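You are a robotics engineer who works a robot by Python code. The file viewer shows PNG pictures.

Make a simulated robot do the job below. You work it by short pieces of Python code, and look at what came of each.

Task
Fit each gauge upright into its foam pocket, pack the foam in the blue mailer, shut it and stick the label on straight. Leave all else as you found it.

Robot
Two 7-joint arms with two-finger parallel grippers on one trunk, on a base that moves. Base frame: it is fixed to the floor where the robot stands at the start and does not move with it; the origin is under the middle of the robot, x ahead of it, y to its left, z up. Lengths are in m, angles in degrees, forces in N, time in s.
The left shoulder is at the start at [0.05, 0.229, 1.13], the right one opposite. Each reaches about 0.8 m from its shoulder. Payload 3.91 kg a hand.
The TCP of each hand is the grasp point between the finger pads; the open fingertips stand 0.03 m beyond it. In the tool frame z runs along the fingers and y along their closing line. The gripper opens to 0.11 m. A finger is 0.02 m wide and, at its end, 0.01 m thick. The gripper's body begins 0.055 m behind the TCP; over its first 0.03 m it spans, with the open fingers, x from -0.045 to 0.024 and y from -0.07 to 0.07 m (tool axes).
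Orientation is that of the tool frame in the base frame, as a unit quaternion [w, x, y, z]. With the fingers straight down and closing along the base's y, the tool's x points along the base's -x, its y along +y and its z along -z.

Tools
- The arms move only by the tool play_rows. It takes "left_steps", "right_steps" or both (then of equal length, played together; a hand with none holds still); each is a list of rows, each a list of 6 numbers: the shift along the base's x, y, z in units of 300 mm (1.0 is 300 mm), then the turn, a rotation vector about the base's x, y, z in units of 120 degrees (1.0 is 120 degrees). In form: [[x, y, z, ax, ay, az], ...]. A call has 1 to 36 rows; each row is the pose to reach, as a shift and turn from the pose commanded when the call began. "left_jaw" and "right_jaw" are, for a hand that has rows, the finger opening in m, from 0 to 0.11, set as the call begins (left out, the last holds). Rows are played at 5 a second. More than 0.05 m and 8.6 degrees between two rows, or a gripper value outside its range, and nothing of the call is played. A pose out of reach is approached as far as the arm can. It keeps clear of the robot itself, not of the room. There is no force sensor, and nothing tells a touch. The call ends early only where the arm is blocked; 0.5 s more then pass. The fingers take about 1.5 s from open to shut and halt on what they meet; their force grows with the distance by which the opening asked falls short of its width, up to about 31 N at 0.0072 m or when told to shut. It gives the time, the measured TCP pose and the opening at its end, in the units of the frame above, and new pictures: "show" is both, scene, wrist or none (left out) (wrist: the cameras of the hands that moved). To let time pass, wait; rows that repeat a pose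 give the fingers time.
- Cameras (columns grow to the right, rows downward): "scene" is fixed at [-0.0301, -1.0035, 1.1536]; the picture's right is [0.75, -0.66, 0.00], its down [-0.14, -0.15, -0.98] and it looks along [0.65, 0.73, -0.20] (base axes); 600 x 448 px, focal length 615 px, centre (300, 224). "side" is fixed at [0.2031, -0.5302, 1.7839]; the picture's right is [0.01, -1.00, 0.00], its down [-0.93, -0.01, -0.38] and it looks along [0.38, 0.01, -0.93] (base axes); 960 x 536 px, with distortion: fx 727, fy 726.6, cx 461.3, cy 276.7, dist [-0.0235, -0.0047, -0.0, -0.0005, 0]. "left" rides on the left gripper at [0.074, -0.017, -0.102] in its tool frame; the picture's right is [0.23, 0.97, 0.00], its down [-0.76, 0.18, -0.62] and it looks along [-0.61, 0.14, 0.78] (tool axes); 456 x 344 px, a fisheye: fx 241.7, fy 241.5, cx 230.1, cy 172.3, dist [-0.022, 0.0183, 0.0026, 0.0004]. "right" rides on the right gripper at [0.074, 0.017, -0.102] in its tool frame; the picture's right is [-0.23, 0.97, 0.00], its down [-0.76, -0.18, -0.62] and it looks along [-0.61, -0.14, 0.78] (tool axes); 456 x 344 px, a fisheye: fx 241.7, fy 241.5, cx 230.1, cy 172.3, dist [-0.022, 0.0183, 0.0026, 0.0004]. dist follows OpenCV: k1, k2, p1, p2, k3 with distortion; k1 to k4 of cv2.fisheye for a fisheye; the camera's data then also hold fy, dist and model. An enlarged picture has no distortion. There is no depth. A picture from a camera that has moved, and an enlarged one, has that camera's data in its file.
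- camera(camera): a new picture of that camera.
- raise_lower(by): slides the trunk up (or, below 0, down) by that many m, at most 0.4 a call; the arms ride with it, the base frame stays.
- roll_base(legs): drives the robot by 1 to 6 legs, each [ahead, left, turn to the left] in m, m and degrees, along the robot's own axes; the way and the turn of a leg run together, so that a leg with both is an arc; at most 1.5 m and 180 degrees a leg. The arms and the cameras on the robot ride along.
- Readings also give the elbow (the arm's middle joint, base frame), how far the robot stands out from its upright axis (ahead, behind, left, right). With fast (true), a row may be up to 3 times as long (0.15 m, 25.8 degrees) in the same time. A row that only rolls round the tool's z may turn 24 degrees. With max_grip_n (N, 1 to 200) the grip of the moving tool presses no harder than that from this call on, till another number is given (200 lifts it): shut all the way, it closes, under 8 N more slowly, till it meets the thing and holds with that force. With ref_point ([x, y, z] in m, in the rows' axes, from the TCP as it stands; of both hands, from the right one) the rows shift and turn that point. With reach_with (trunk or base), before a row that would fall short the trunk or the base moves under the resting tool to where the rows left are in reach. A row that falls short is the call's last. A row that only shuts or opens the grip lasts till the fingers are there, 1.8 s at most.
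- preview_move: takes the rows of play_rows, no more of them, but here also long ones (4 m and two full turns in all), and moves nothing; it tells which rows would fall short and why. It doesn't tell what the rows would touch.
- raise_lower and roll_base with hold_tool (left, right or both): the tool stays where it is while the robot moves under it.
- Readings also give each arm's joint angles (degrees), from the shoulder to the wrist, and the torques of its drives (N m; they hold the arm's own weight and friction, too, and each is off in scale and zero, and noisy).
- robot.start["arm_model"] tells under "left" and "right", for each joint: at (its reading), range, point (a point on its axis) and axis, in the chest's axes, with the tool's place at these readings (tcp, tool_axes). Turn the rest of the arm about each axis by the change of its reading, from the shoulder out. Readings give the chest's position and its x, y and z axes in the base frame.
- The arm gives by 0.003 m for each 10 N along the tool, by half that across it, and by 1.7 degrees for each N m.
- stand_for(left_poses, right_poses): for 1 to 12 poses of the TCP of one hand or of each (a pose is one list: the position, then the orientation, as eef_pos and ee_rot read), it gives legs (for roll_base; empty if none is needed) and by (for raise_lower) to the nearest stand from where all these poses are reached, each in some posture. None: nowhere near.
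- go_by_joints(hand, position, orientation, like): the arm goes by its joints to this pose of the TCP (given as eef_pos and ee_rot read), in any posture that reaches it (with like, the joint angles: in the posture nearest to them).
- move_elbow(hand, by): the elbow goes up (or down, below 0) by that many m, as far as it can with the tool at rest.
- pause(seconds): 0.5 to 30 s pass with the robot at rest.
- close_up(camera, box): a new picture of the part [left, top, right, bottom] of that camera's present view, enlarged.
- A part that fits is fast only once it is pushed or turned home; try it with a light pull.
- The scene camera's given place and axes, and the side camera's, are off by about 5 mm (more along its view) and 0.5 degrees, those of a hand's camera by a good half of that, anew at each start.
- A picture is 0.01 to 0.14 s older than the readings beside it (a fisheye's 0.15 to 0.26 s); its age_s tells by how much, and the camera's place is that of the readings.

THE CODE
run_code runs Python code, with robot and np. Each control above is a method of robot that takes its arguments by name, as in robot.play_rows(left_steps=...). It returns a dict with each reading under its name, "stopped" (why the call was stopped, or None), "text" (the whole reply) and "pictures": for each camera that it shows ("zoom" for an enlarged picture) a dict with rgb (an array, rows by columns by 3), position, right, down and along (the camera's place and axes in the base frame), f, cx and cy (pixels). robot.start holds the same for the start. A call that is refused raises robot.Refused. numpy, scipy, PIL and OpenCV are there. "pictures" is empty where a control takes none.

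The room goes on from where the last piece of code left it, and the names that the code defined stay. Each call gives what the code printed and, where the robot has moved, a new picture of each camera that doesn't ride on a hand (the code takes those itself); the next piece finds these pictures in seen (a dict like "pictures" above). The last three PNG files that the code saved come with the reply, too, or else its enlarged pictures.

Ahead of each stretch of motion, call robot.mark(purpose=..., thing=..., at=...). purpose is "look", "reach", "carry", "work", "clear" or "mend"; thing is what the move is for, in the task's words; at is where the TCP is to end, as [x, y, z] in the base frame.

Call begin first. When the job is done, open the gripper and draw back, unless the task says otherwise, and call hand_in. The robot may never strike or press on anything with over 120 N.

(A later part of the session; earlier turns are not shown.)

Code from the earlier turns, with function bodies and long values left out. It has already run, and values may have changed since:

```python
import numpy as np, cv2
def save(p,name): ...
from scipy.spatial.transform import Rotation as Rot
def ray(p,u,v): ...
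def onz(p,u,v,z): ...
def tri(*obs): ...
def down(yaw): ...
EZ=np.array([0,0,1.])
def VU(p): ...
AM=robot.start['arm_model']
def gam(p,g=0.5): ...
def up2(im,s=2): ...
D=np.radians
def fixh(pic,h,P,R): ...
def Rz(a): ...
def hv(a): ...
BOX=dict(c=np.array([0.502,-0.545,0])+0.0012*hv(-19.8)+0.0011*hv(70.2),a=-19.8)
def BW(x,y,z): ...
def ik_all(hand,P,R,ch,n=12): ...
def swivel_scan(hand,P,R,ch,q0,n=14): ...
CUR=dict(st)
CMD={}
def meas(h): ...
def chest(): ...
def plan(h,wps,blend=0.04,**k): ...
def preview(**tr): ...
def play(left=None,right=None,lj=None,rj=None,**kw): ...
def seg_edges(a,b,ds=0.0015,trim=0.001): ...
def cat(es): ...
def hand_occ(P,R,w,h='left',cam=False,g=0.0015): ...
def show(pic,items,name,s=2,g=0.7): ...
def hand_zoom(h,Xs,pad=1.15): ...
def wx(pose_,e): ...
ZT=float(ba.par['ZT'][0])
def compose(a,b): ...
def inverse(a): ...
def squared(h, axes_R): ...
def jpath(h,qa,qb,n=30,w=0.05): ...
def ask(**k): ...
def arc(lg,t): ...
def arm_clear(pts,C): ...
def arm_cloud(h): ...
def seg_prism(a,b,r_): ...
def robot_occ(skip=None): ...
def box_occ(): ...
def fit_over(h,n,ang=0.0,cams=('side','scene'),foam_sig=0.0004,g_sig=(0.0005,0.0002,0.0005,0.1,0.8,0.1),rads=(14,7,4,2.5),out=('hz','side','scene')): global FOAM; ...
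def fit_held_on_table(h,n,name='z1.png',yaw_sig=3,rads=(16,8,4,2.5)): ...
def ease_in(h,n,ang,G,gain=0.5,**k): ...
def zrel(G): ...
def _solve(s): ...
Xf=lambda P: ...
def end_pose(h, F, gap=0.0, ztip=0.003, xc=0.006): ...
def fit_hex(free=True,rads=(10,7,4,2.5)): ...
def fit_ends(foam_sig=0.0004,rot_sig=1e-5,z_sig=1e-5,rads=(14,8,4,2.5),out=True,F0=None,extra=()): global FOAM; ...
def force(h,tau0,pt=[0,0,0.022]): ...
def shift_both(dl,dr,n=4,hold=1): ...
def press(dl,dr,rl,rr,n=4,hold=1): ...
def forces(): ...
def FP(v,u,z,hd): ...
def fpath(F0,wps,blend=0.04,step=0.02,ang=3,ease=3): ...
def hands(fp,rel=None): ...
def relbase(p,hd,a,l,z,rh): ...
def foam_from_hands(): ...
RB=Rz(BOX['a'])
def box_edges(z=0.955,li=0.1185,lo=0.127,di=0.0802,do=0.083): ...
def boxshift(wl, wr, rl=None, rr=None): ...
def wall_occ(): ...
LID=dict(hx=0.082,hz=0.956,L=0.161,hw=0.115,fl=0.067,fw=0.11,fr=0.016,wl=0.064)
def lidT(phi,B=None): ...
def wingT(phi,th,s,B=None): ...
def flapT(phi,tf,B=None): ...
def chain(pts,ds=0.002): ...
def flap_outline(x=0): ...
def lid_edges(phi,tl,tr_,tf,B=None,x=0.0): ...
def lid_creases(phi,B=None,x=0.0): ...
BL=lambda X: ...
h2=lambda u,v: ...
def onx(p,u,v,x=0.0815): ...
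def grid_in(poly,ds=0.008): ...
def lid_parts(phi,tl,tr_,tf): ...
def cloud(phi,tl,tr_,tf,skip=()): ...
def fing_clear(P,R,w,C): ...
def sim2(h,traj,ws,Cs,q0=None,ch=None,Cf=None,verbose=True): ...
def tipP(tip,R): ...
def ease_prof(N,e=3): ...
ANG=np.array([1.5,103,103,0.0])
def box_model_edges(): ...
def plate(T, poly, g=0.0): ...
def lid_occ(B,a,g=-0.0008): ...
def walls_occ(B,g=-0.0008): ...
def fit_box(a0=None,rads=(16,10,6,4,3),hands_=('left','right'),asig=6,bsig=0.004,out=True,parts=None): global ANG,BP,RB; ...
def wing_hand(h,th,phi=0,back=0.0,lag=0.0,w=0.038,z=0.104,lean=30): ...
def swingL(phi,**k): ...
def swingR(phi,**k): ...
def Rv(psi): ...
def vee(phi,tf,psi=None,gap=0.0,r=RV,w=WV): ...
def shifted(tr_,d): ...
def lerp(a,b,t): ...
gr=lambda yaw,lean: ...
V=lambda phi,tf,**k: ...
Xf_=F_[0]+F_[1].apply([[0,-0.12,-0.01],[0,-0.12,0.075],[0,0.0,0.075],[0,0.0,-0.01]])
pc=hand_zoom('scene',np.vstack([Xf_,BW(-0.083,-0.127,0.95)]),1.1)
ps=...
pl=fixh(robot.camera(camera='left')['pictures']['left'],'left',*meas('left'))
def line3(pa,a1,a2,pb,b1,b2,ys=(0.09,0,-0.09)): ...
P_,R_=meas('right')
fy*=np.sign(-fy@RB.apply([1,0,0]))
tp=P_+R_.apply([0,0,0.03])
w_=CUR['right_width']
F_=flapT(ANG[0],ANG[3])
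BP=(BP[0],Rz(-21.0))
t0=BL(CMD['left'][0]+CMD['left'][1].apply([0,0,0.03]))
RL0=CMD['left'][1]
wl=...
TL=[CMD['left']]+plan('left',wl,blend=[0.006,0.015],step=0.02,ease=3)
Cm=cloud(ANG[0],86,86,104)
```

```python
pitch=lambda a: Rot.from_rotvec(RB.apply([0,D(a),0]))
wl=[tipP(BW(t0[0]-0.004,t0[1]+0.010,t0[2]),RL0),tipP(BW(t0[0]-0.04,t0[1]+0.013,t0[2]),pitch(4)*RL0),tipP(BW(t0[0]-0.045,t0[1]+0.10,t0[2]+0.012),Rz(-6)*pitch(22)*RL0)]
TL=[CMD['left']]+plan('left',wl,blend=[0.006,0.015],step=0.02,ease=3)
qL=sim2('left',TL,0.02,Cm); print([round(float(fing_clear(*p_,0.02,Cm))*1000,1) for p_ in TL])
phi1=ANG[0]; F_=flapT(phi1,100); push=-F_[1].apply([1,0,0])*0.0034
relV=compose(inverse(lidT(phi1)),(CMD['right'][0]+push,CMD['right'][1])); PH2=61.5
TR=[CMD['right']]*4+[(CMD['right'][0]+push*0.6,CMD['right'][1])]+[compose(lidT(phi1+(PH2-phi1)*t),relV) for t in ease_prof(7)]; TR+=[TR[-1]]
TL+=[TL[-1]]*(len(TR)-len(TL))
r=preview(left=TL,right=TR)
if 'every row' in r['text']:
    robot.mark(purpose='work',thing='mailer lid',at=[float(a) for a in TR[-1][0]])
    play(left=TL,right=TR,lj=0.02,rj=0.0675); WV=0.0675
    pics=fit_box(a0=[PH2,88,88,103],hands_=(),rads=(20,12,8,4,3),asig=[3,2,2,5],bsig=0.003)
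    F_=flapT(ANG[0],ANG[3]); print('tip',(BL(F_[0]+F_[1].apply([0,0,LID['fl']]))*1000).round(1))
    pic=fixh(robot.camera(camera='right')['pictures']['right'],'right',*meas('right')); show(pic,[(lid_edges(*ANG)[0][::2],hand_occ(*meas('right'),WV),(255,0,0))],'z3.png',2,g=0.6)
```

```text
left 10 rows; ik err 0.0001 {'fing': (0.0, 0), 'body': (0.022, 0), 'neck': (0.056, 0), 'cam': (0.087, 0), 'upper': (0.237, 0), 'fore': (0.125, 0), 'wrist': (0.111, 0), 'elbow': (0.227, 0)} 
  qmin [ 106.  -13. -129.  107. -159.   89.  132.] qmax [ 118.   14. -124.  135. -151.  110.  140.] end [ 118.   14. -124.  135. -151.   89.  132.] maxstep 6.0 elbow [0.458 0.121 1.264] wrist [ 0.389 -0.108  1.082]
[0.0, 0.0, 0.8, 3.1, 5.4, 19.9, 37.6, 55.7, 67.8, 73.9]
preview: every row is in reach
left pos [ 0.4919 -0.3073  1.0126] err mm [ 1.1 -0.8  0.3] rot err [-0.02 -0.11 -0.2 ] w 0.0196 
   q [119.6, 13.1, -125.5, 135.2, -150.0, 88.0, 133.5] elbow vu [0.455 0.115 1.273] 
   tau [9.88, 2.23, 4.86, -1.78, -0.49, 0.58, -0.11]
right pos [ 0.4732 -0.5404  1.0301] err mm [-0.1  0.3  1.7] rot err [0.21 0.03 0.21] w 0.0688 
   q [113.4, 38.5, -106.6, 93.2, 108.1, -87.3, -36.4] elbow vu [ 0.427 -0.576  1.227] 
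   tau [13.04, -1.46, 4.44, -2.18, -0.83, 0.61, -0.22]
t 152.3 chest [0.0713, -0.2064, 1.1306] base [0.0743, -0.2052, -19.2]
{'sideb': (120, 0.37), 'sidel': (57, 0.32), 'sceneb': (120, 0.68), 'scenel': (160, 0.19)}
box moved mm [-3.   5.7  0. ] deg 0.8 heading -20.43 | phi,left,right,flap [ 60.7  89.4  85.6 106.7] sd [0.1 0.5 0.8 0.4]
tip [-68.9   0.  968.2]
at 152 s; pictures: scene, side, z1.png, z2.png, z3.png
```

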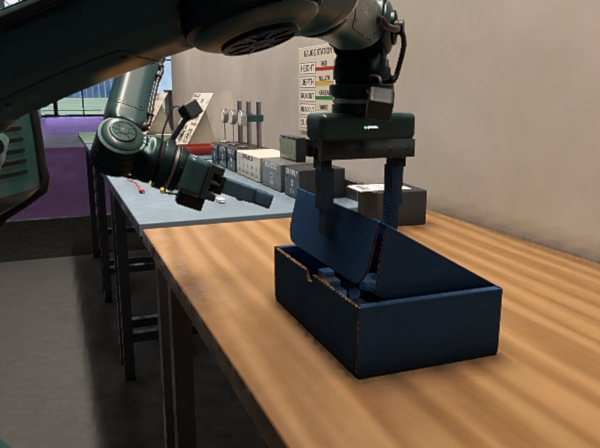

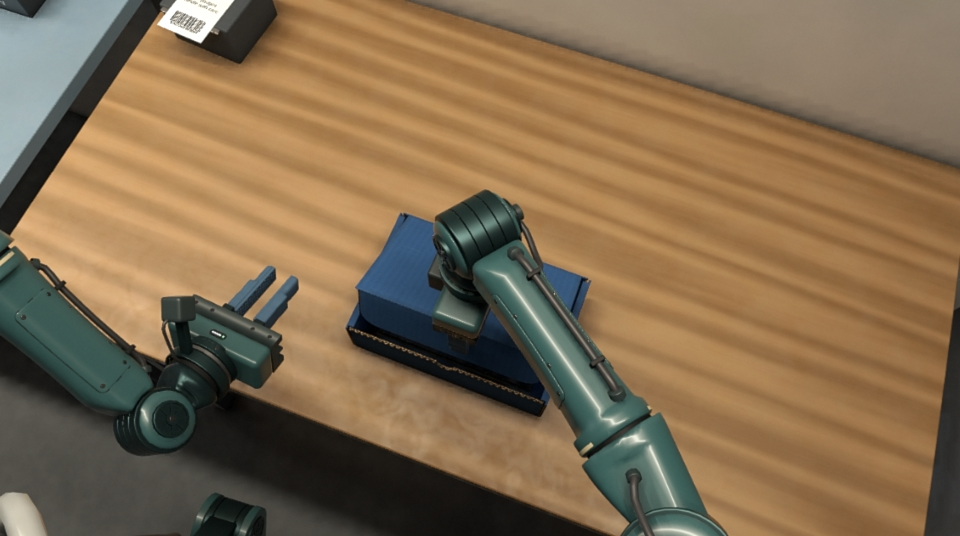

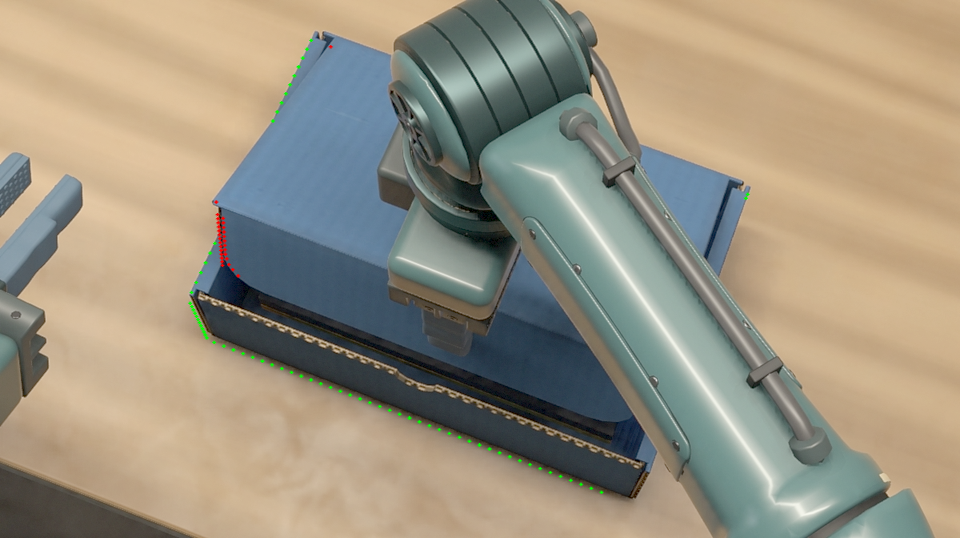

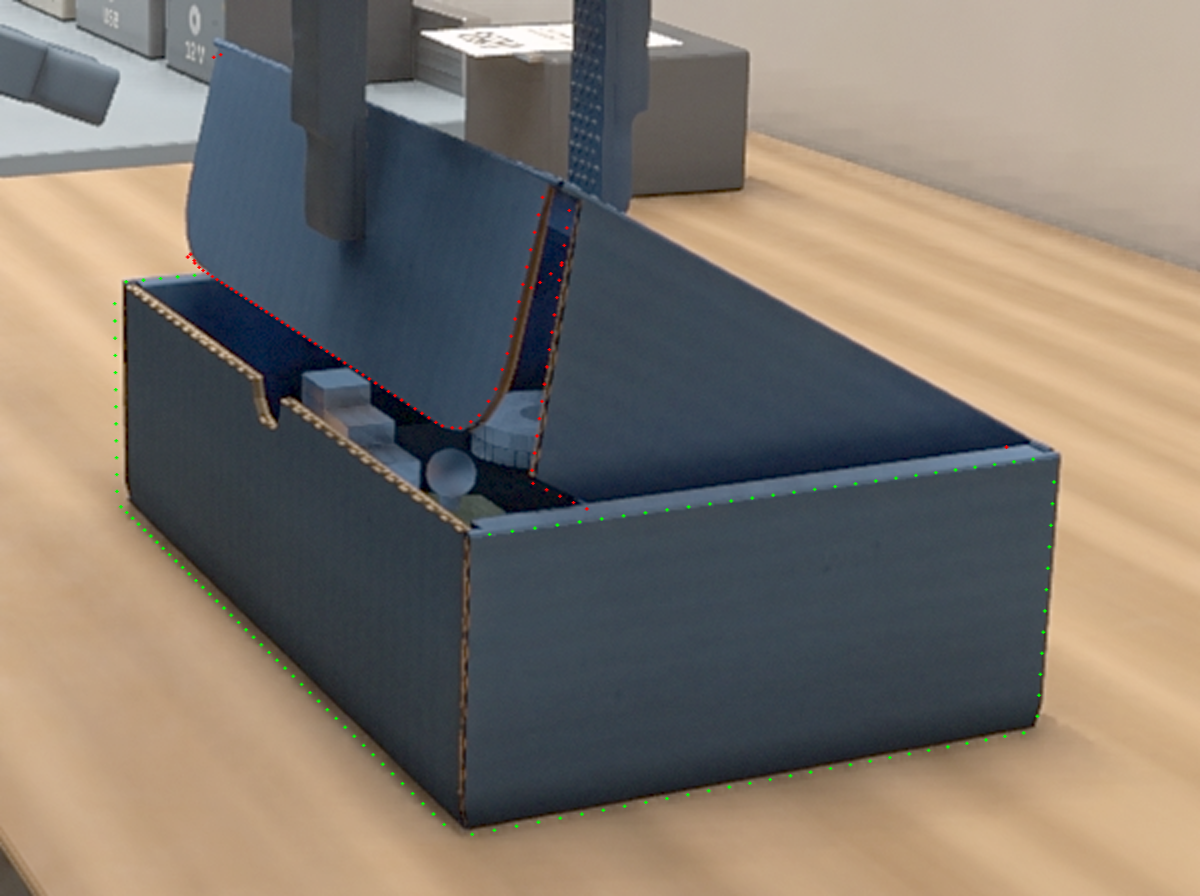

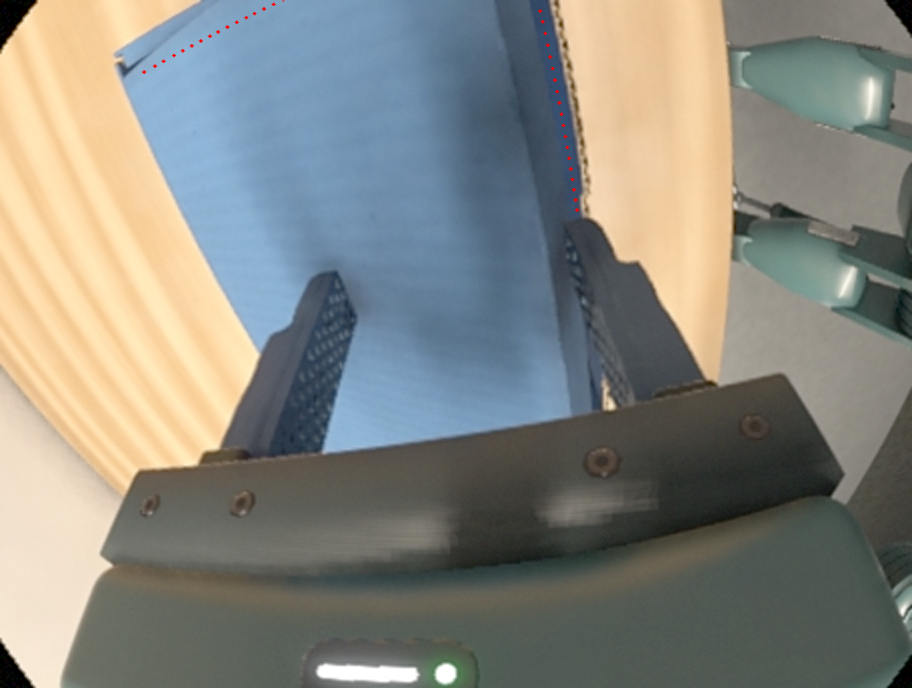

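```python
def box_model_edges():
    hx,hy=0.083,0.127
    es=[seg_edges((-hx,s*hy,0.9545),(hx,s*hy,0.9545),0.002,0.006) for s in (1,-1)]
    es+=[seg_edges((-hx,hy-0.001,ZT+0.004),(-hx,hy-0.001,0.955),0.002,0.004),seg_edges((hx,-hy,ZT+0.004),(hx,-hy,0.955),0.002,0.004)]
    es+=[seg_edges((-hx,s*0.02,0.955),(-hx,s*0.118,0.955),0.002,0.004) for s in (1,-1)]
    return cat(es)
pics=fit_box(hands_=(),rads=(6,4,3,2.5),asig=[2,2,2,3],bsig=0.002,out=False)
P_,R_=CMD['right']; fy=R_.apply([0,1,0]); fy*=np.sign(-fy@RB.apply([1,0,0])); tp=P_+R_.apply([0,0,0.03]); w_=0.0688
rear=tp-fy*w_/2; rl=lidT(ANG[0])[1].inv().apply(rear-lidT(ANG[0])[0]); print('rear tip (cmd) in lid frame',(rl*1000).round(1),'psi',np.degrees(np.arcsin(-fy[2])).round(1))
phi1=ANG[0]; relV=compose(inverse(lidT(phi1)),CMD['right']); psi1=np.degrees(np.arcsin(-fy[2])); rear_t=R_.inv().apply(rear-P_)
def close_pose(phi):
    if phi<=70.5: return compose(lidT(phi),relV)
    t=(phi-70.5)/(91.5-70.5); psiA=psi1+70.5-phi1; psi=psiA+(-2.5-psiA)*min(1,t*1.15)
    R=Rot.from_rotvec(RB.apply([0,-D(psi-psi1),0]))*R_; Lf=lidT(phi); c_=Lf[0]+Lf[1].apply([rl[0]+(0.0003-rl[0])*t,rl[1],rl[2]])
    return c_-R.apply(rear_t),R
phs=phi1+(91.5-phi1)*ease_prof(14); TR=[close_pose(a) for a in phs]; TR+=[TR[-1]]
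for a,(p_,r_) in zip(phs,TR):
    t_=p_+r_.apply([0,0,0.03]); f_=r_.apply(R_.inv().apply(fy)); print(round(a,1),'K',(BL(t_+f_*w_/2)*1000).round(1)[[0,2]],'outer z',round((t_+f_*(w_/2+0.01))[2]*1000,1),'rear',(BL(t_-f_*w_/2)*1000).round(1)[[0,2]])
r=preview(right=TR)
if 'every row' in r['text']:
    robot.mark(purpose='work',thing='mailer lid',at=[float(a) for a in TR[-1][0]])
    play(right=TR)
    Xb=np.array([BW(x,y,z) for x in (-0.09,0.09) for y in (-0.13,0.13) for z in (0.88,0.97)])
    pc=hand_zoom('scene',Xb,1.05); ps=hand_zoom('side',Xb,1.05); save(gam(ps,0.6),'z1.png'); save(up2(gam(pc,0.6),2),'z2.png'); save(up2(gam(robot.camera(camera='right')['pictures']['right'],0.7),2),'z3.png')
```

```text
{'sideb': (120, 0.1), 'sidel': (57, 0.22), 'sceneb': (120, 0.24), 'scenel': (160, 0.11)}
box moved mm [1.7 0.5 0. ] deg -0.16 heading -20.59 | phi,left,right,flap [ 60.9  89.   86.9 105.3] sd [0.1 0.4 0.7 0.4]
rear tip (cmd) in lid frame [  1.9 -17.2  84.1] psi 0.2
61.8 K [-60.9 996.2] outer z 996.0 rear [  7.9 997.5]
63.5 K [-62.1 991.9] outer z 991.4 rear [  6.7 995.3]
66.0 K [-63.5 985.5] outer z 984.6 rear [  5.  991.9]
68.6 K [-64.7 979.1] outer z 977.7 rear [  3.5 988.5]
71.1 K [-65.8 973.8] outer z 972.1 rear [  2.1 985. ]
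73.7 K [-67.4 972.1] outer z 970.7 rear [  0.8 981.3]
76.2 K [-68.7 970.3] outer z 969.3 rear [ -0.3 977.5]
78.8 K [-69.8 968.6] outer z 967.8 rear [ -1.2 973.7]
81.3 K [-70.6 966.8] outer z 966.3 rear [ -1.9 969.8]
83.9 K [-71.3 964.9] outer z 964.8 rear [ -2.5 965.9]
86.4 K [-71.6 963.1] outer z 963.2 rear [ -2.8 962. ]
89.0 K [-71.8 961. ] outer z 961.5 rear [ -3. 958.]
90.7 K [-71.8 958.4] outer z 958.8 rear [ -3.  955.4]
91.5 K [-71.8 957.1] outer z 957.5 rear [ -3.  954.1]
preview: every row is in reach
right pos [ 0.464  -0.5368  0.9875] err mm [0.1 0.3 1.9] rot err [-0.1  -0.43  0.21] w 0.0677 
   q [109.5, 38.9, -108.6, 95.1, 106.4, -84.2, -35.5] elbow vu [ 0.43  -0.579  1.211] 
   tau [12.29, -2.01, 4.82, -1.68, -0.14, 0.2, -0.23]
t 155.4 chest [0.0715, -0.2065, 1.1309] base [0.0744, -0.2052, -19.2]
at 155 s; pictures: scene, side, z1.png, z2.png, z3.png
```

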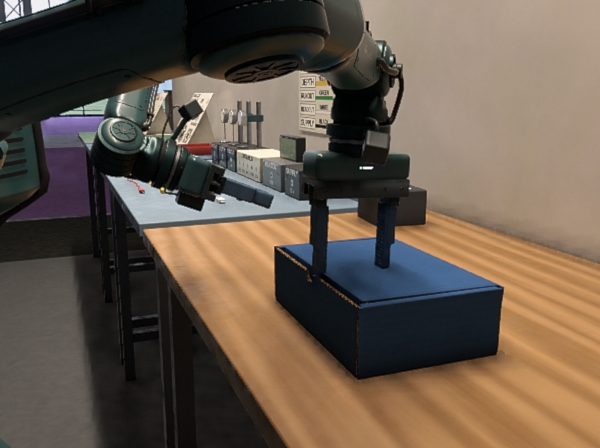

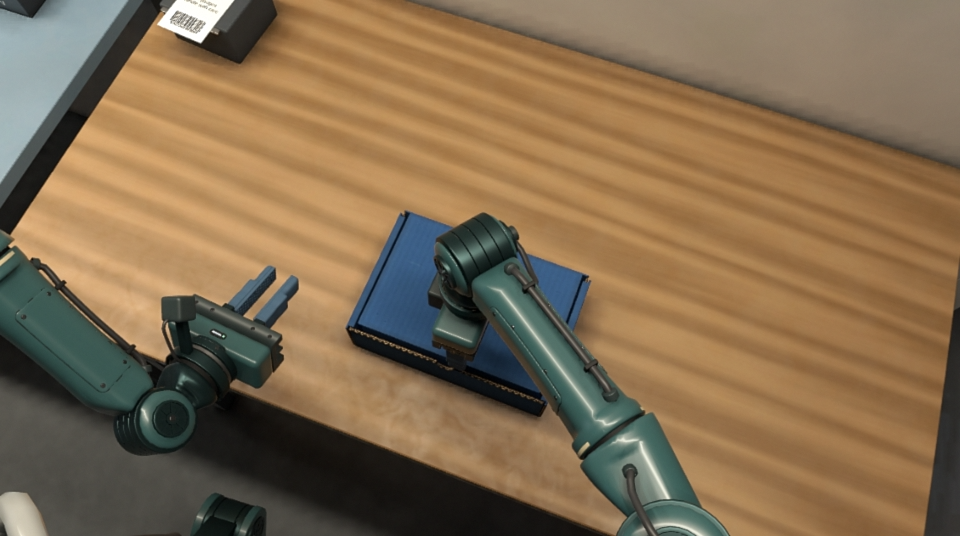

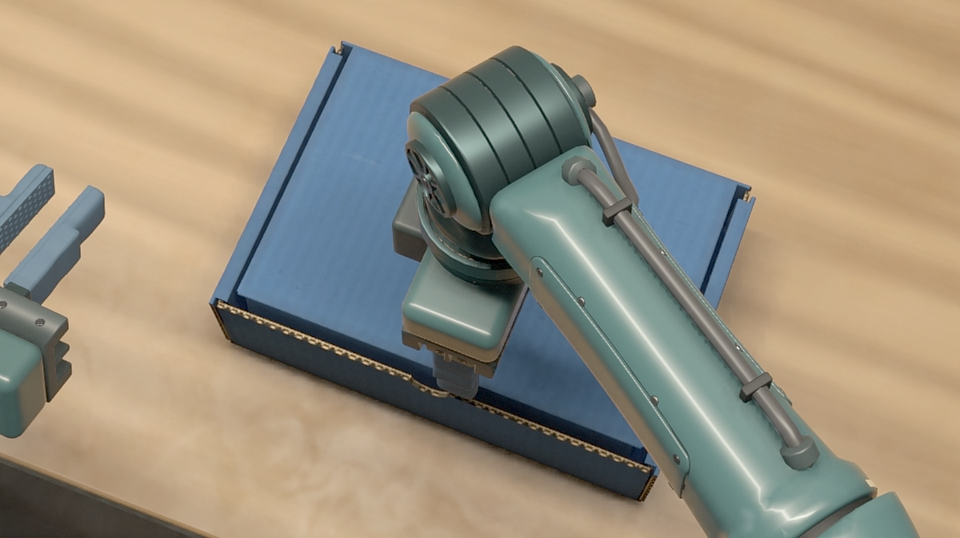

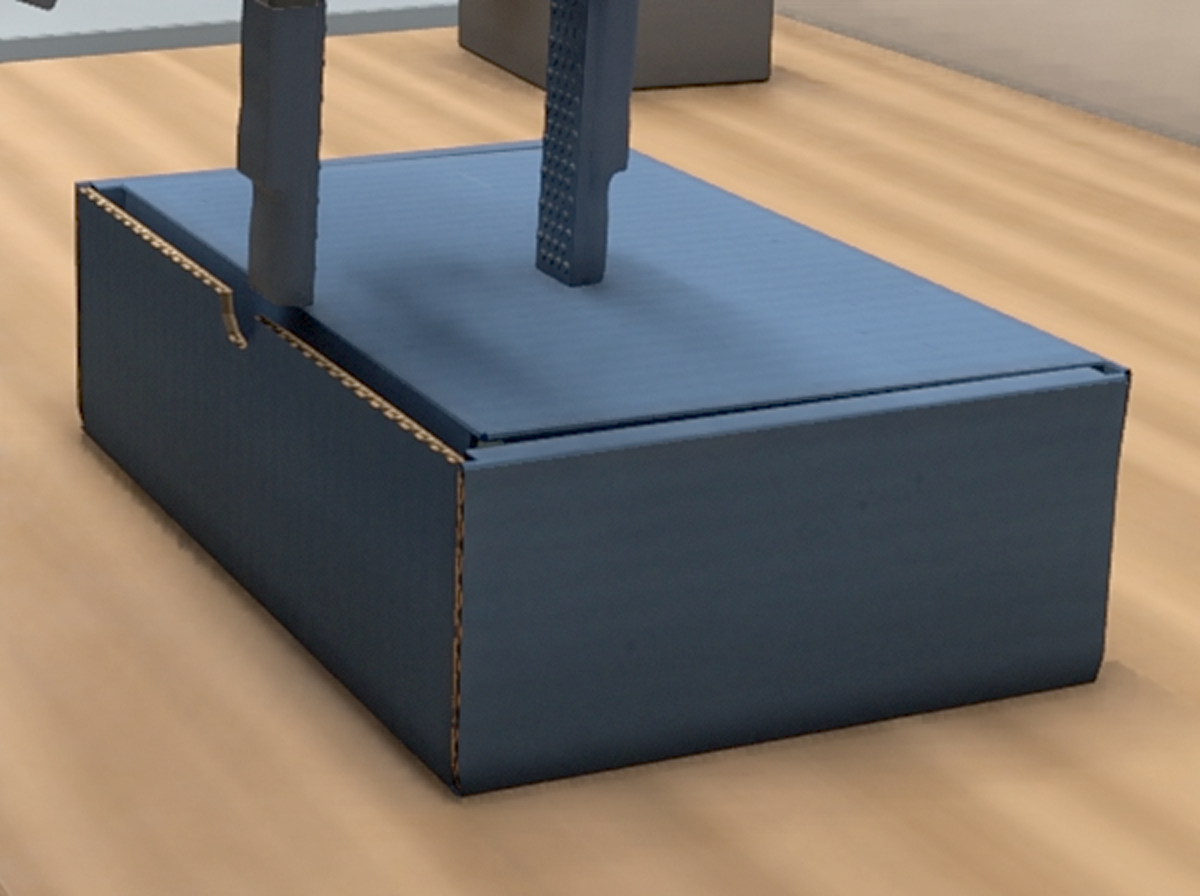

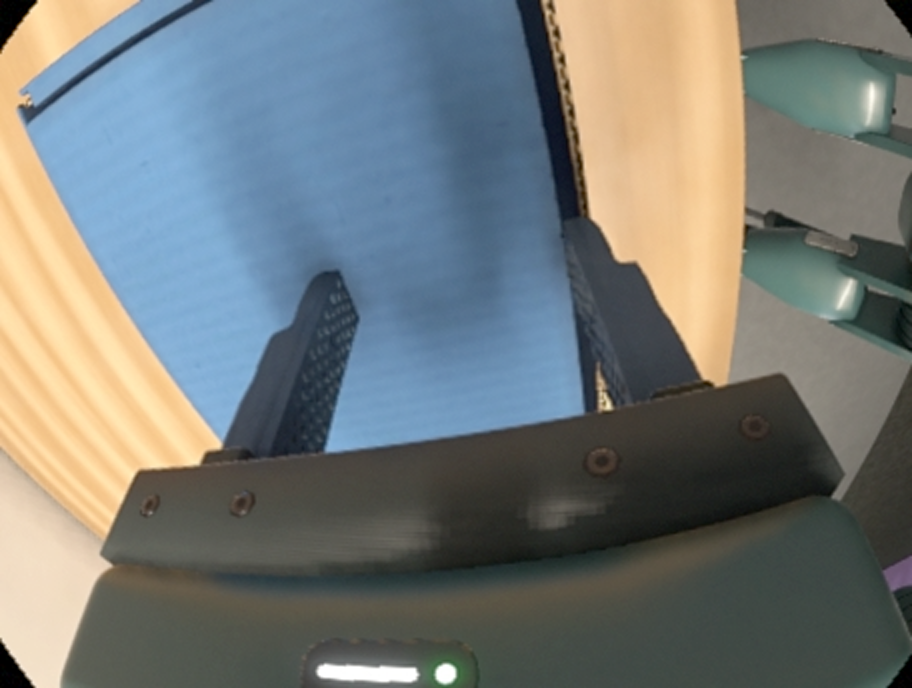

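```python
for n,a_,b_ in (('lid FL',(123,186),(240,294)),('lid FR',(484,436),(641,449)),('box FR',(463,463),(653,470)),('box FL',(77,184),(211,302)),('box BR',(1131,371),(756,199))):
    X,e=tri((pc,*h2(*a_)),(ps,*b_)); print(n,(BL(X)*1000).round(1),e)
LBc=np.array([0.9075,-0.1145,0.9544]); ax=hv(-25.4); ay=hv(64.6)
Xd=np.array([LBc+a*ax+b*ay+[0,0,c_] for a in (-0.01,0.16) for b in (-0.06,0.06) for c_ in (-0.075,0.005)])
pl=hand_zoom('left',Xd,1.1); save(up2(gam(pl,0.8),2),'z1.png')
ps2=hand_zoom('side',Xd,1.0); save(gam(ps2,0.8),'z2.png')
pc2=hand_zoom('scene',Xd,1.1); save(up2(gam(pc2,0.7),2),'z3.png')
```

```text
lid FL [-72.4 112.7 956.7] [0.0, 0.0]
lid FR [ -72.2 -115.1  956.6] [0.0006, 0.0006]
box FR [ -80.6 -124.2  954.9] [0.0002, 0.0002]
box FL [-81.8 125.7 955. ] [0.0, 0.0]
box BR [  82.8 -128.2  956.6] [0.0011, 0.0011]
at 155 s; pictures: z1.png, z2.png, z3.png
```

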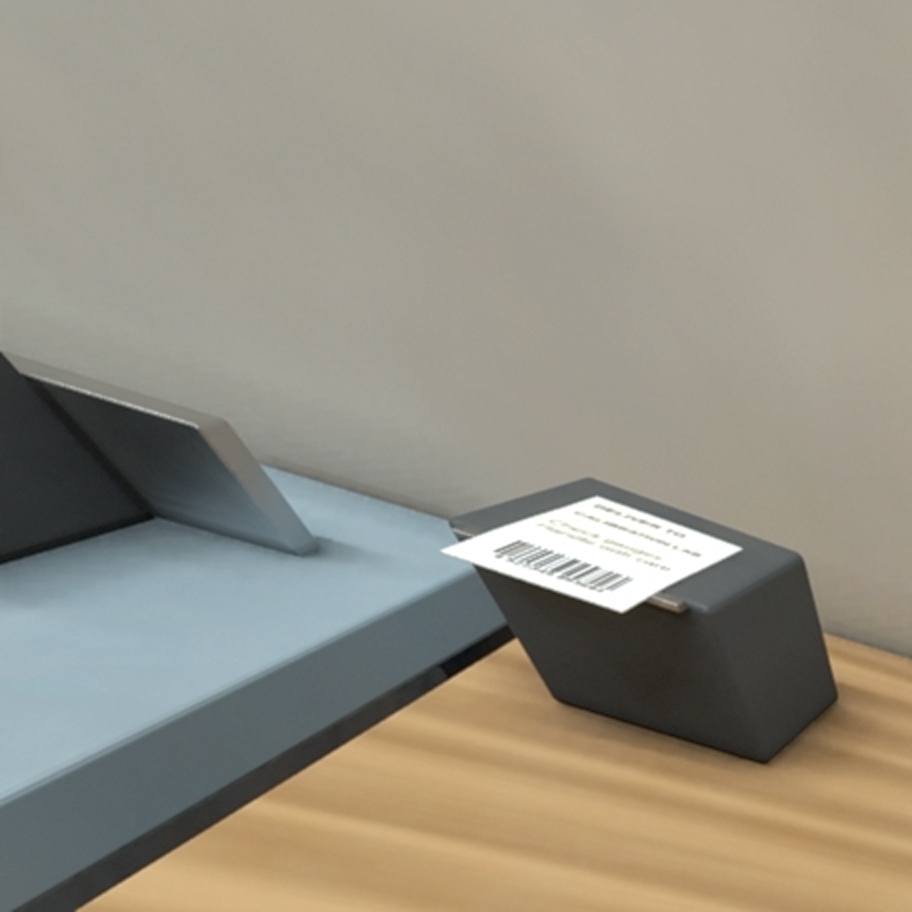

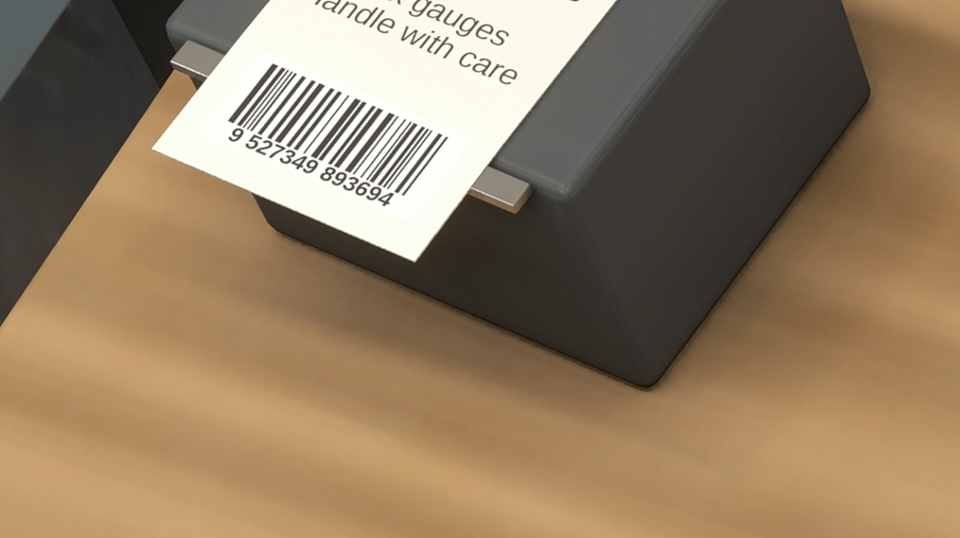

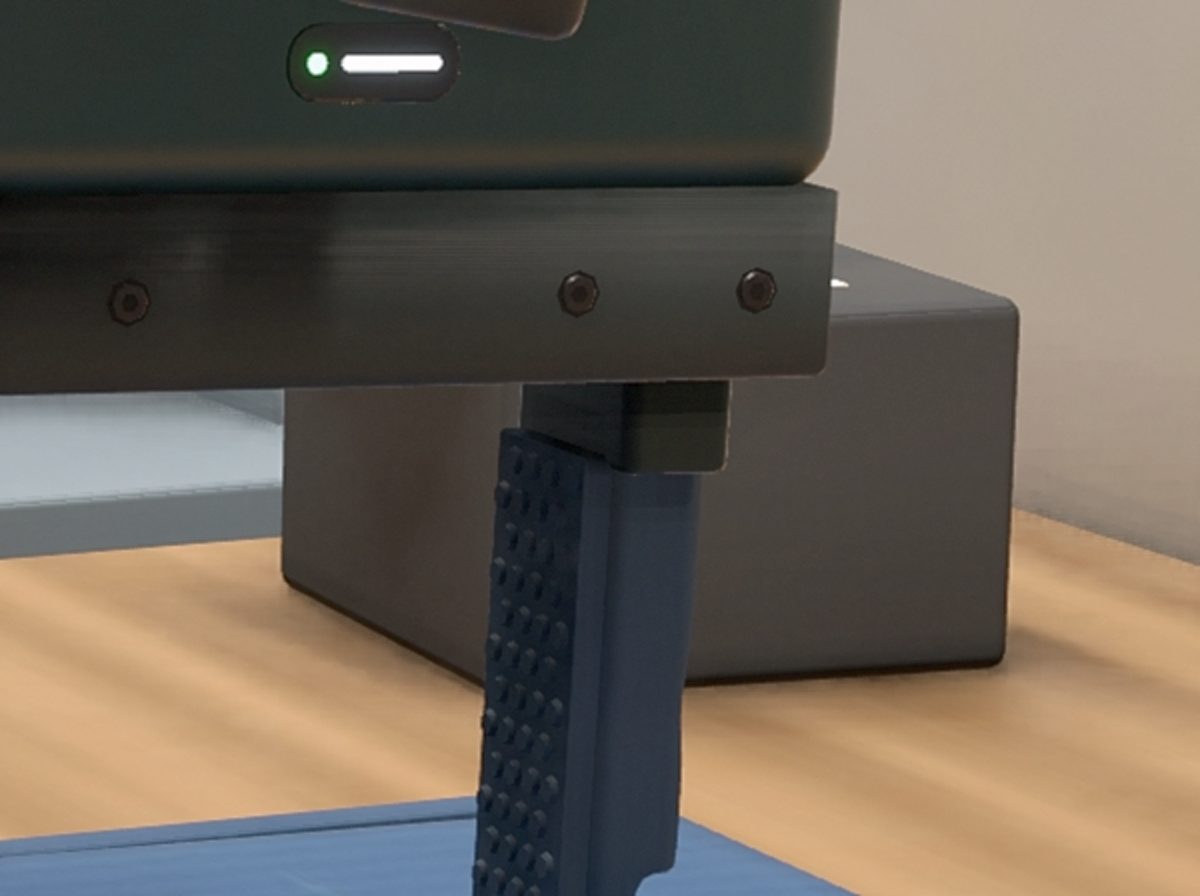

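```python
c1,e1=tri((ps2,152,149),(pl,*h2(441,550))); c2,e2=tri((ps2,415,262),(pl,*h2(622,613))); print(c1,e1,c2,e2)
ZL=0.9544
c1=onz(ps2,152,149,ZL); c2=onz(ps2,415,262,ZL); LBc=(c1+c2)/2; d=c1-c2; la=np.degrees(np.arctan2(d[1],d[0]))-90; print(c1,c2,'width',np.linalg.norm(d),'heading',la)
for a_,b_ in (((152,149),(268,0)),((415,262),(615,0))):
    d=onz(ps2,*b_,ZL)-onz(ps2,*a_,ZL); print('side heading',np.degrees(np.arctan2(d[1],d[0])))
LL=lambda X: Rz(-la).apply(np.array(X)-LBc)*1000
for n,uv,z in (('bar L',(171,64),ZL-0.001),('bar R',(515,207),ZL-0.001),('bar back R',(530,184),ZL-0.001),('body front R',(566,192),ZL-0.001),('body bottom R',(650,388),ZT)): print(n,LL(onz(ps2,*uv,z)).round(1))
for n,uv in (('FL',(441,550)),('FR',(622,613)),('BR',(743,549)),('BL',(597,496)),('disp BR',(803,558)),('disp BL',(590,477))): print(n,LL(onz(pl,*h2(*uv),ZL)).round(1))
print('scene BR',LL(onz(pc2,*h2(849,284),ZL)).round(1), LL(tri((pc2,*h2(849,284)),(pl,*h2(743,549)))[0]).round(1))
print(VU(LBc))
```

```text
[ 0.9207 -0.0811  0.9568] [0.0002, 0.0002] [ 0.8896 -0.1483  0.9551] [0.0001, 0.0001]
[ 0.9228 -0.0796  0.9544] [ 0.8902 -0.1482  0.9544] width 0.07596290203613787 heading -25.410176890634787
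side heading -23.707504185194804
side heading -24.57778066146733
bar L [24.1 50.  -1. ]
bar R [ 25.  -49.4  -1. ]
bar back R [ 32.4 -48.8  -1. ]
body front R [ 34.2 -57.9  -1. ]
body bottom R [ 34.4 -57.3 -74.3]
FL [ 4.  40.8  0. ]
FR [  1.1 -36.9   0. ]
BR [118.4 -35.1   0. ]
BL [119.7  42.6   0. ]
disp BR [135.4 -60.9   0. ]
disp BL [141.5  58.9   0. ]
scene BR [116.3 -32.3   0. ] [113.6 -38.    1.3]
[0.8922 0.1968 0.9544]
at 155 s; pictures: none, as the robot has not moved
```

```python
def Rh(head,pitch_,side=-1):
    # hand pointing along 'head', pitched down, closing line upright; side -1: camera on the right
    z=hv(head)*np.cos(D(pitch_))-EZ*np.sin(D(pitch_)); x=hv(head+90)*side; return Rot.from_matrix(np.c_[x,np.cross(z,x),z])
OV=0.016
pin=tipP(LBc+hv(la)*OV,Rh(la,0)); pre=(pin[0]-hv(la)*0.05,pin[1])
plc=tipP(BW(0.005-0.057+OV,0,0.957+0.014),Rh(BOX['a'],9))
c_,Rc_=chest()
for dz in (0,-0.08):
  for nm,ps_ in (('pinch',pin),('place',plc)):
    print('--',nm,dz,VU(ps_[0]).round(3))
    sols=ik_all('left',*ps_,(c_+[0,0,dz],Rc_),n=16); seen_=[]
    for qq,pts in sorted(sols,key=lambda a:(np.sign(a[0][5]),a[1][3][2])):
        if any(np.abs(qq-s_).max()<18 for s_ in seen_): continue
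        seen_.append(qq); print('  ',qq.round(0),'elbow',VU(pts[3]).round(3))
```

```text
-- pinch 0 [0.878 0.198 0.954]
   [ 42.  14.   7.  56.  71. -23.  26.] elbow [0.401 0.14  0.923]
   [  49.   35.  -39.   56. -162.   -1.  -58.] elbow [0.389 0.23  0.971]
   [  49.   36.  -41.   56. -127.   -1.  -92.] elbow [0.39  0.232 0.974]
   [  52.   38.  -48.   56.  -97.   -4. -115.] elbow [0.391 0.24  0.986]
   [ 68. -11.  85.  56.  27. -53. -14.] elbow [0.472 0.02  1.019]
   [ 48.  35. -37.  56. -24.   1. 163.] elbow [0.389 0.228 0.969]
   [ 49.  35. -39.  56.  20.   1. 120.] elbow [0.389 0.23  0.972]
   [ 49.  36. -40.  56.  45.   1.  96.] elbow [0.389 0.231 0.973]
   [ 75.  43. -99.  56. 110.  23.  73.] elbow [0.413 0.259 1.066]
-- place 0 [ 0.588 -0.333  0.976]
   [ 26. -21. -65.  89. -56. -80. 149.] elbow [ 0.319 -0.068  0.881]
   [  75.  -15. -102.   89.   -4. -104. -170.] elbow [ 0.467 -0.04   1.049]
   [  92.  -21. -114.   89. -162.  102.   28.] elbow [ 0.469 -0.066  1.132]
-- pinch -0.08 [0.878 0.198 0.954]
   [ 49.   6.  22.  64.  45. -37.  38.] elbow [0.428 0.102 0.862]
   [ 46.  22.  -5.  64.  52. -24.  60.] elbow [0.405 0.178 0.866]
   [ 51.  36. -31.  64.  45. -12.  92.] elbow [0.393 0.235 0.903]
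   [  67.   47.  -67.   64.  -28.   -9. -168.] elbow [0.394 0.273 0.969]
   [  89.   47. -108.   64.  -52.  -20. -119.] elbow [0.407 0.275 1.041]
   [ 100.   43. -131.   64.  -51.  -27. -104.] elbow [0.42 0.26 1.08]
   [  48.   31.  -19.   64. -129.   17. -105.] elbow [0.397 0.213 0.884]
   [  57.   42.  -47.   64. -162.    8.  -48.] elbow [0.392 0.258 0.934]
-- place -0.08 [ 0.588 -0.333  0.976]
   [ 45. -21. -69.  94. -40. -95. 148.] elbow [ 0.392 -0.068  0.858]
   [ 46. -21. -69.  94. 140.  95. -32.] elbow [ 0.393 -0.068  0.858]
   [  96.  -17. -102.   94. -162.  105.   17.] elbow [ 0.475 -0.048  1.077]
at 155 s; pictures: none, as the robot has not moved
```

```python
rgL=np.array(AM['left']['range'])
def lab_poses(side,yo,yl=0.0,pp=9):
    pin=tipP(LBc+hv(la)*OV,Rh(la+yo,0,side)); Rp=Rot.from_rotvec(RB.apply([0,D(pp),0]))*Rh(BOX['a']+yo,0,side)
    return pin,tipP(BW(0.005-0.057+OV,yl,0.957+0.014),Rp)
for side in (-1,1):
  for yo in (0,-12):
    pin,plc=lab_poses(side,yo); print('== side',side,'yaw off',yo)
    q0=np.array([100,43,-131,56,-51,-30,-104+(180 if side>0 else 0)])
    for nm,ps_,qs in (('pinch',pin,q0),('place',plc,np.array([95,-10,-110,89,10,-100,-160+(180 if side>0 else 0)]))):
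        sc=swivel_scan('left',*ps_,chest(),qs)
        sc=[s_ for s_ in sc if s_[0][5]<-10 and s_[1][3][2]>1.05]
        for qq,pts in sc[::max(1,len(sc)//3)]: print('  ',nm,qq.round(0),'elbow',VU(pts[3]).round(3),'margin',np.minimum(qq-rgL[:,0],rgL[:,1]-qq).min().round(0))
```

```text
== side -1 yaw off 0
   pinch [  75.   43.  -98.   56.  -71.  -23. -107.] elbow [0.413 0.259 1.065] margin 49.0
   pinch [  85.   41. -120.   56.  -62.  -30.  -99.] elbow [0.427 0.25  1.098] margin 27.0
   pinch [  93.   35. -142.   56.  -53.  -38.  -91.] elbow [0.444 0.229 1.129] margin 5.0
   place [  80.  -17. -106.   89.    3. -104. -164.] elbow [ 0.472 -0.046  1.075] margin 6.0
   place [  87.  -19. -111.   89.   12. -103. -157.] elbow [ 0.472 -0.056  1.107] margin 4.0
   place [  92.  -21. -115.   89.   19. -102. -151.] elbow [ 0.469 -0.067  1.134] margin 2.0
== side -1 yaw off -12
   pinch [  74.   42.  -96.   44. -125.  -26.  -54.] elbow [0.417 0.252 1.06 ] margin 39.0
   pinch [  81.   40. -115.   44. -106.  -31.  -59.] elbow [0.427 0.247 1.082] margin 32.0
   pinch [  87.   37. -135.   44.  -89.  -37.  -61.] elbow [0.439 0.235 1.104] margin 12.0
   place [  82.   -9. -107.   99.   -0.  -94. -163.] elbow [ 0.485 -0.005  1.084] margin 9.0
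   place [  89.  -11. -113.   99.    7.  -94. -155.] elbow [ 0.485 -0.018  1.12 ] margin 12.0
   place [  96.  -15. -118.   99.   14.  -92. -147.] elbow [ 0.48  -0.034  1.154] margin 8.0
   place [ 103.  -19. -123.   99.   20.  -90. -140.] elbow [ 0.469 -0.053  1.187] margin 4.0
   place [ 107.  -21. -125.   99.   24.  -88. -135.] elbow [ 0.46  -0.065  1.203] margin 2.0
== side 1 yaw off 0
   pinch [ 75.  43. -98.  56. -71. -23.  73.] elbow [0.413 0.259 1.065] margin 49.0
   pinch [  85.   41. -120.   56.  -62.  -30.   81.] elbow [0.427 0.25  1.098] margin 27.0
   pinch [  93.   35. -142.   56.  -53.  -38.   89.] elbow [0.444 0.229 1.129] margin 5.0
   place [  80.  -17. -106.   89.    3. -104.   16.] elbow [ 0.472 -0.046  1.075] margin 6.0
   place [  87.  -19. -111.   89.   12. -103.   23.] elbow [ 0.472 -0.056  1.107] margin 4.0
   place [  92.  -21. -115.   89.   19. -102.   29.] elbow [ 0.469 -0.067  1.134] margin 2.0
== side 1 yaw off -12
   pinch [  74.   42.  -96.   44. -125.  -26.  126.] elbow [0.417 0.252 1.06 ] margin 39.0
   pinch [  81.   40. -115.   44. -106.  -31.  121.] elbow [0.427 0.247 1.082] margin 32.0
   pinch [  87.   37. -135.   44.  -89.  -37.  119.] elbow [0.439 0.235 1.104] margin 12.0
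   place [  82.   -9. -107.   99.   -0.  -94.   17.] elbow [ 0.485 -0.005  1.084] margin 14.0
   place [  89.  -11. -113.   99.    7.  -94.   25.] elbow [ 0.485 -0.018  1.12 ] margin 12.0
   place [  96.  -15. -118.   99.   14.  -92.   33.] elbow [ 0.48  -0.034  1.154] margin 8.0
   place [ 103.  -19. -123.   99.   20.  -90.   40.] elbow [ 0.469 -0.053  1.187] margin 4.0
   place [ 107.  -21. -125.   99.   24.  -88.   45.] elbow [ 0.46  -0.065  1.203] margin 2.0
at 155 s; pictures: none, as the robot has not moved
```

```python
P_,R_=CMD['right']; SB=tipP(BW(0.035,-0.185,1.03),RB*down(75))
T=plan('right',[(P_+[0,0,0.05],R_),SB],blend=0.035,step=0.035)
sim2('right',T,0.05,cloud(90,88,88,90))
r=preview(right=T)
if 'every row' in r['text']:
    robot.mark(purpose='clear',thing='mailer lid',at=[float(a) for a in SB[0]])
    play(right=T[:3]+T[3:]+[T[-1]])
    pc=hand_zoom('scene',Xb,1.05); ps=hand_zoom('side',Xb,1.05); save(gam(ps,0.6),'z1.png'); save(up2(gam(pc,0.6),2),'z2.png')
    pc2=hand_zoom('scene',Xd,1.1); save(up2(gam(pc2,0.7),2),'z3.png')
```

```text
right 9 rows; ik err 0.0001 {'fing': (0.009, 0), 'body': (0.093, 0), 'neck': (0.12, 0), 'cam': (0.121, 0), 'upper': (0.27, 0), 'fore': (0.192, 0), 'wrist': (0.179, 0), 'elbow': (0.236, 0)} 
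  qmin [ 110.   39. -109.   69.  106.  -95.  -53.] qmax [ 115.   47. -107.   95.  110.  -85.  -36.] end [ 114.   46. -109.   69.  106.  -95.  -53.] maxstep 5.0 elbow [ 0.4   -0.609  1.219] wrist [ 0.685 -0.52   1.25 ]
preview: every row is in reach
right pos [ 0.4696 -0.7214  1.0599] err mm [-1.7 -1.8 -0.1] rot err [ 0.1 -0.2  0. ] w 0.068 
   q [113.7, 46.9, -107.9, 69.3, 105.1, -95.3, -53.0] elbow vu [ 0.4   -0.613  1.218] 
   tau [14.96, -3.65, 5.46, -1.12, -0.04, -0.04, -0.17]
t 157.7 chest [0.0715, -0.207, 1.1308] base [0.0744, -0.2052, -19.2]
at 158 s; pictures: scene, side, z1.png, z2.png, z3.png
```

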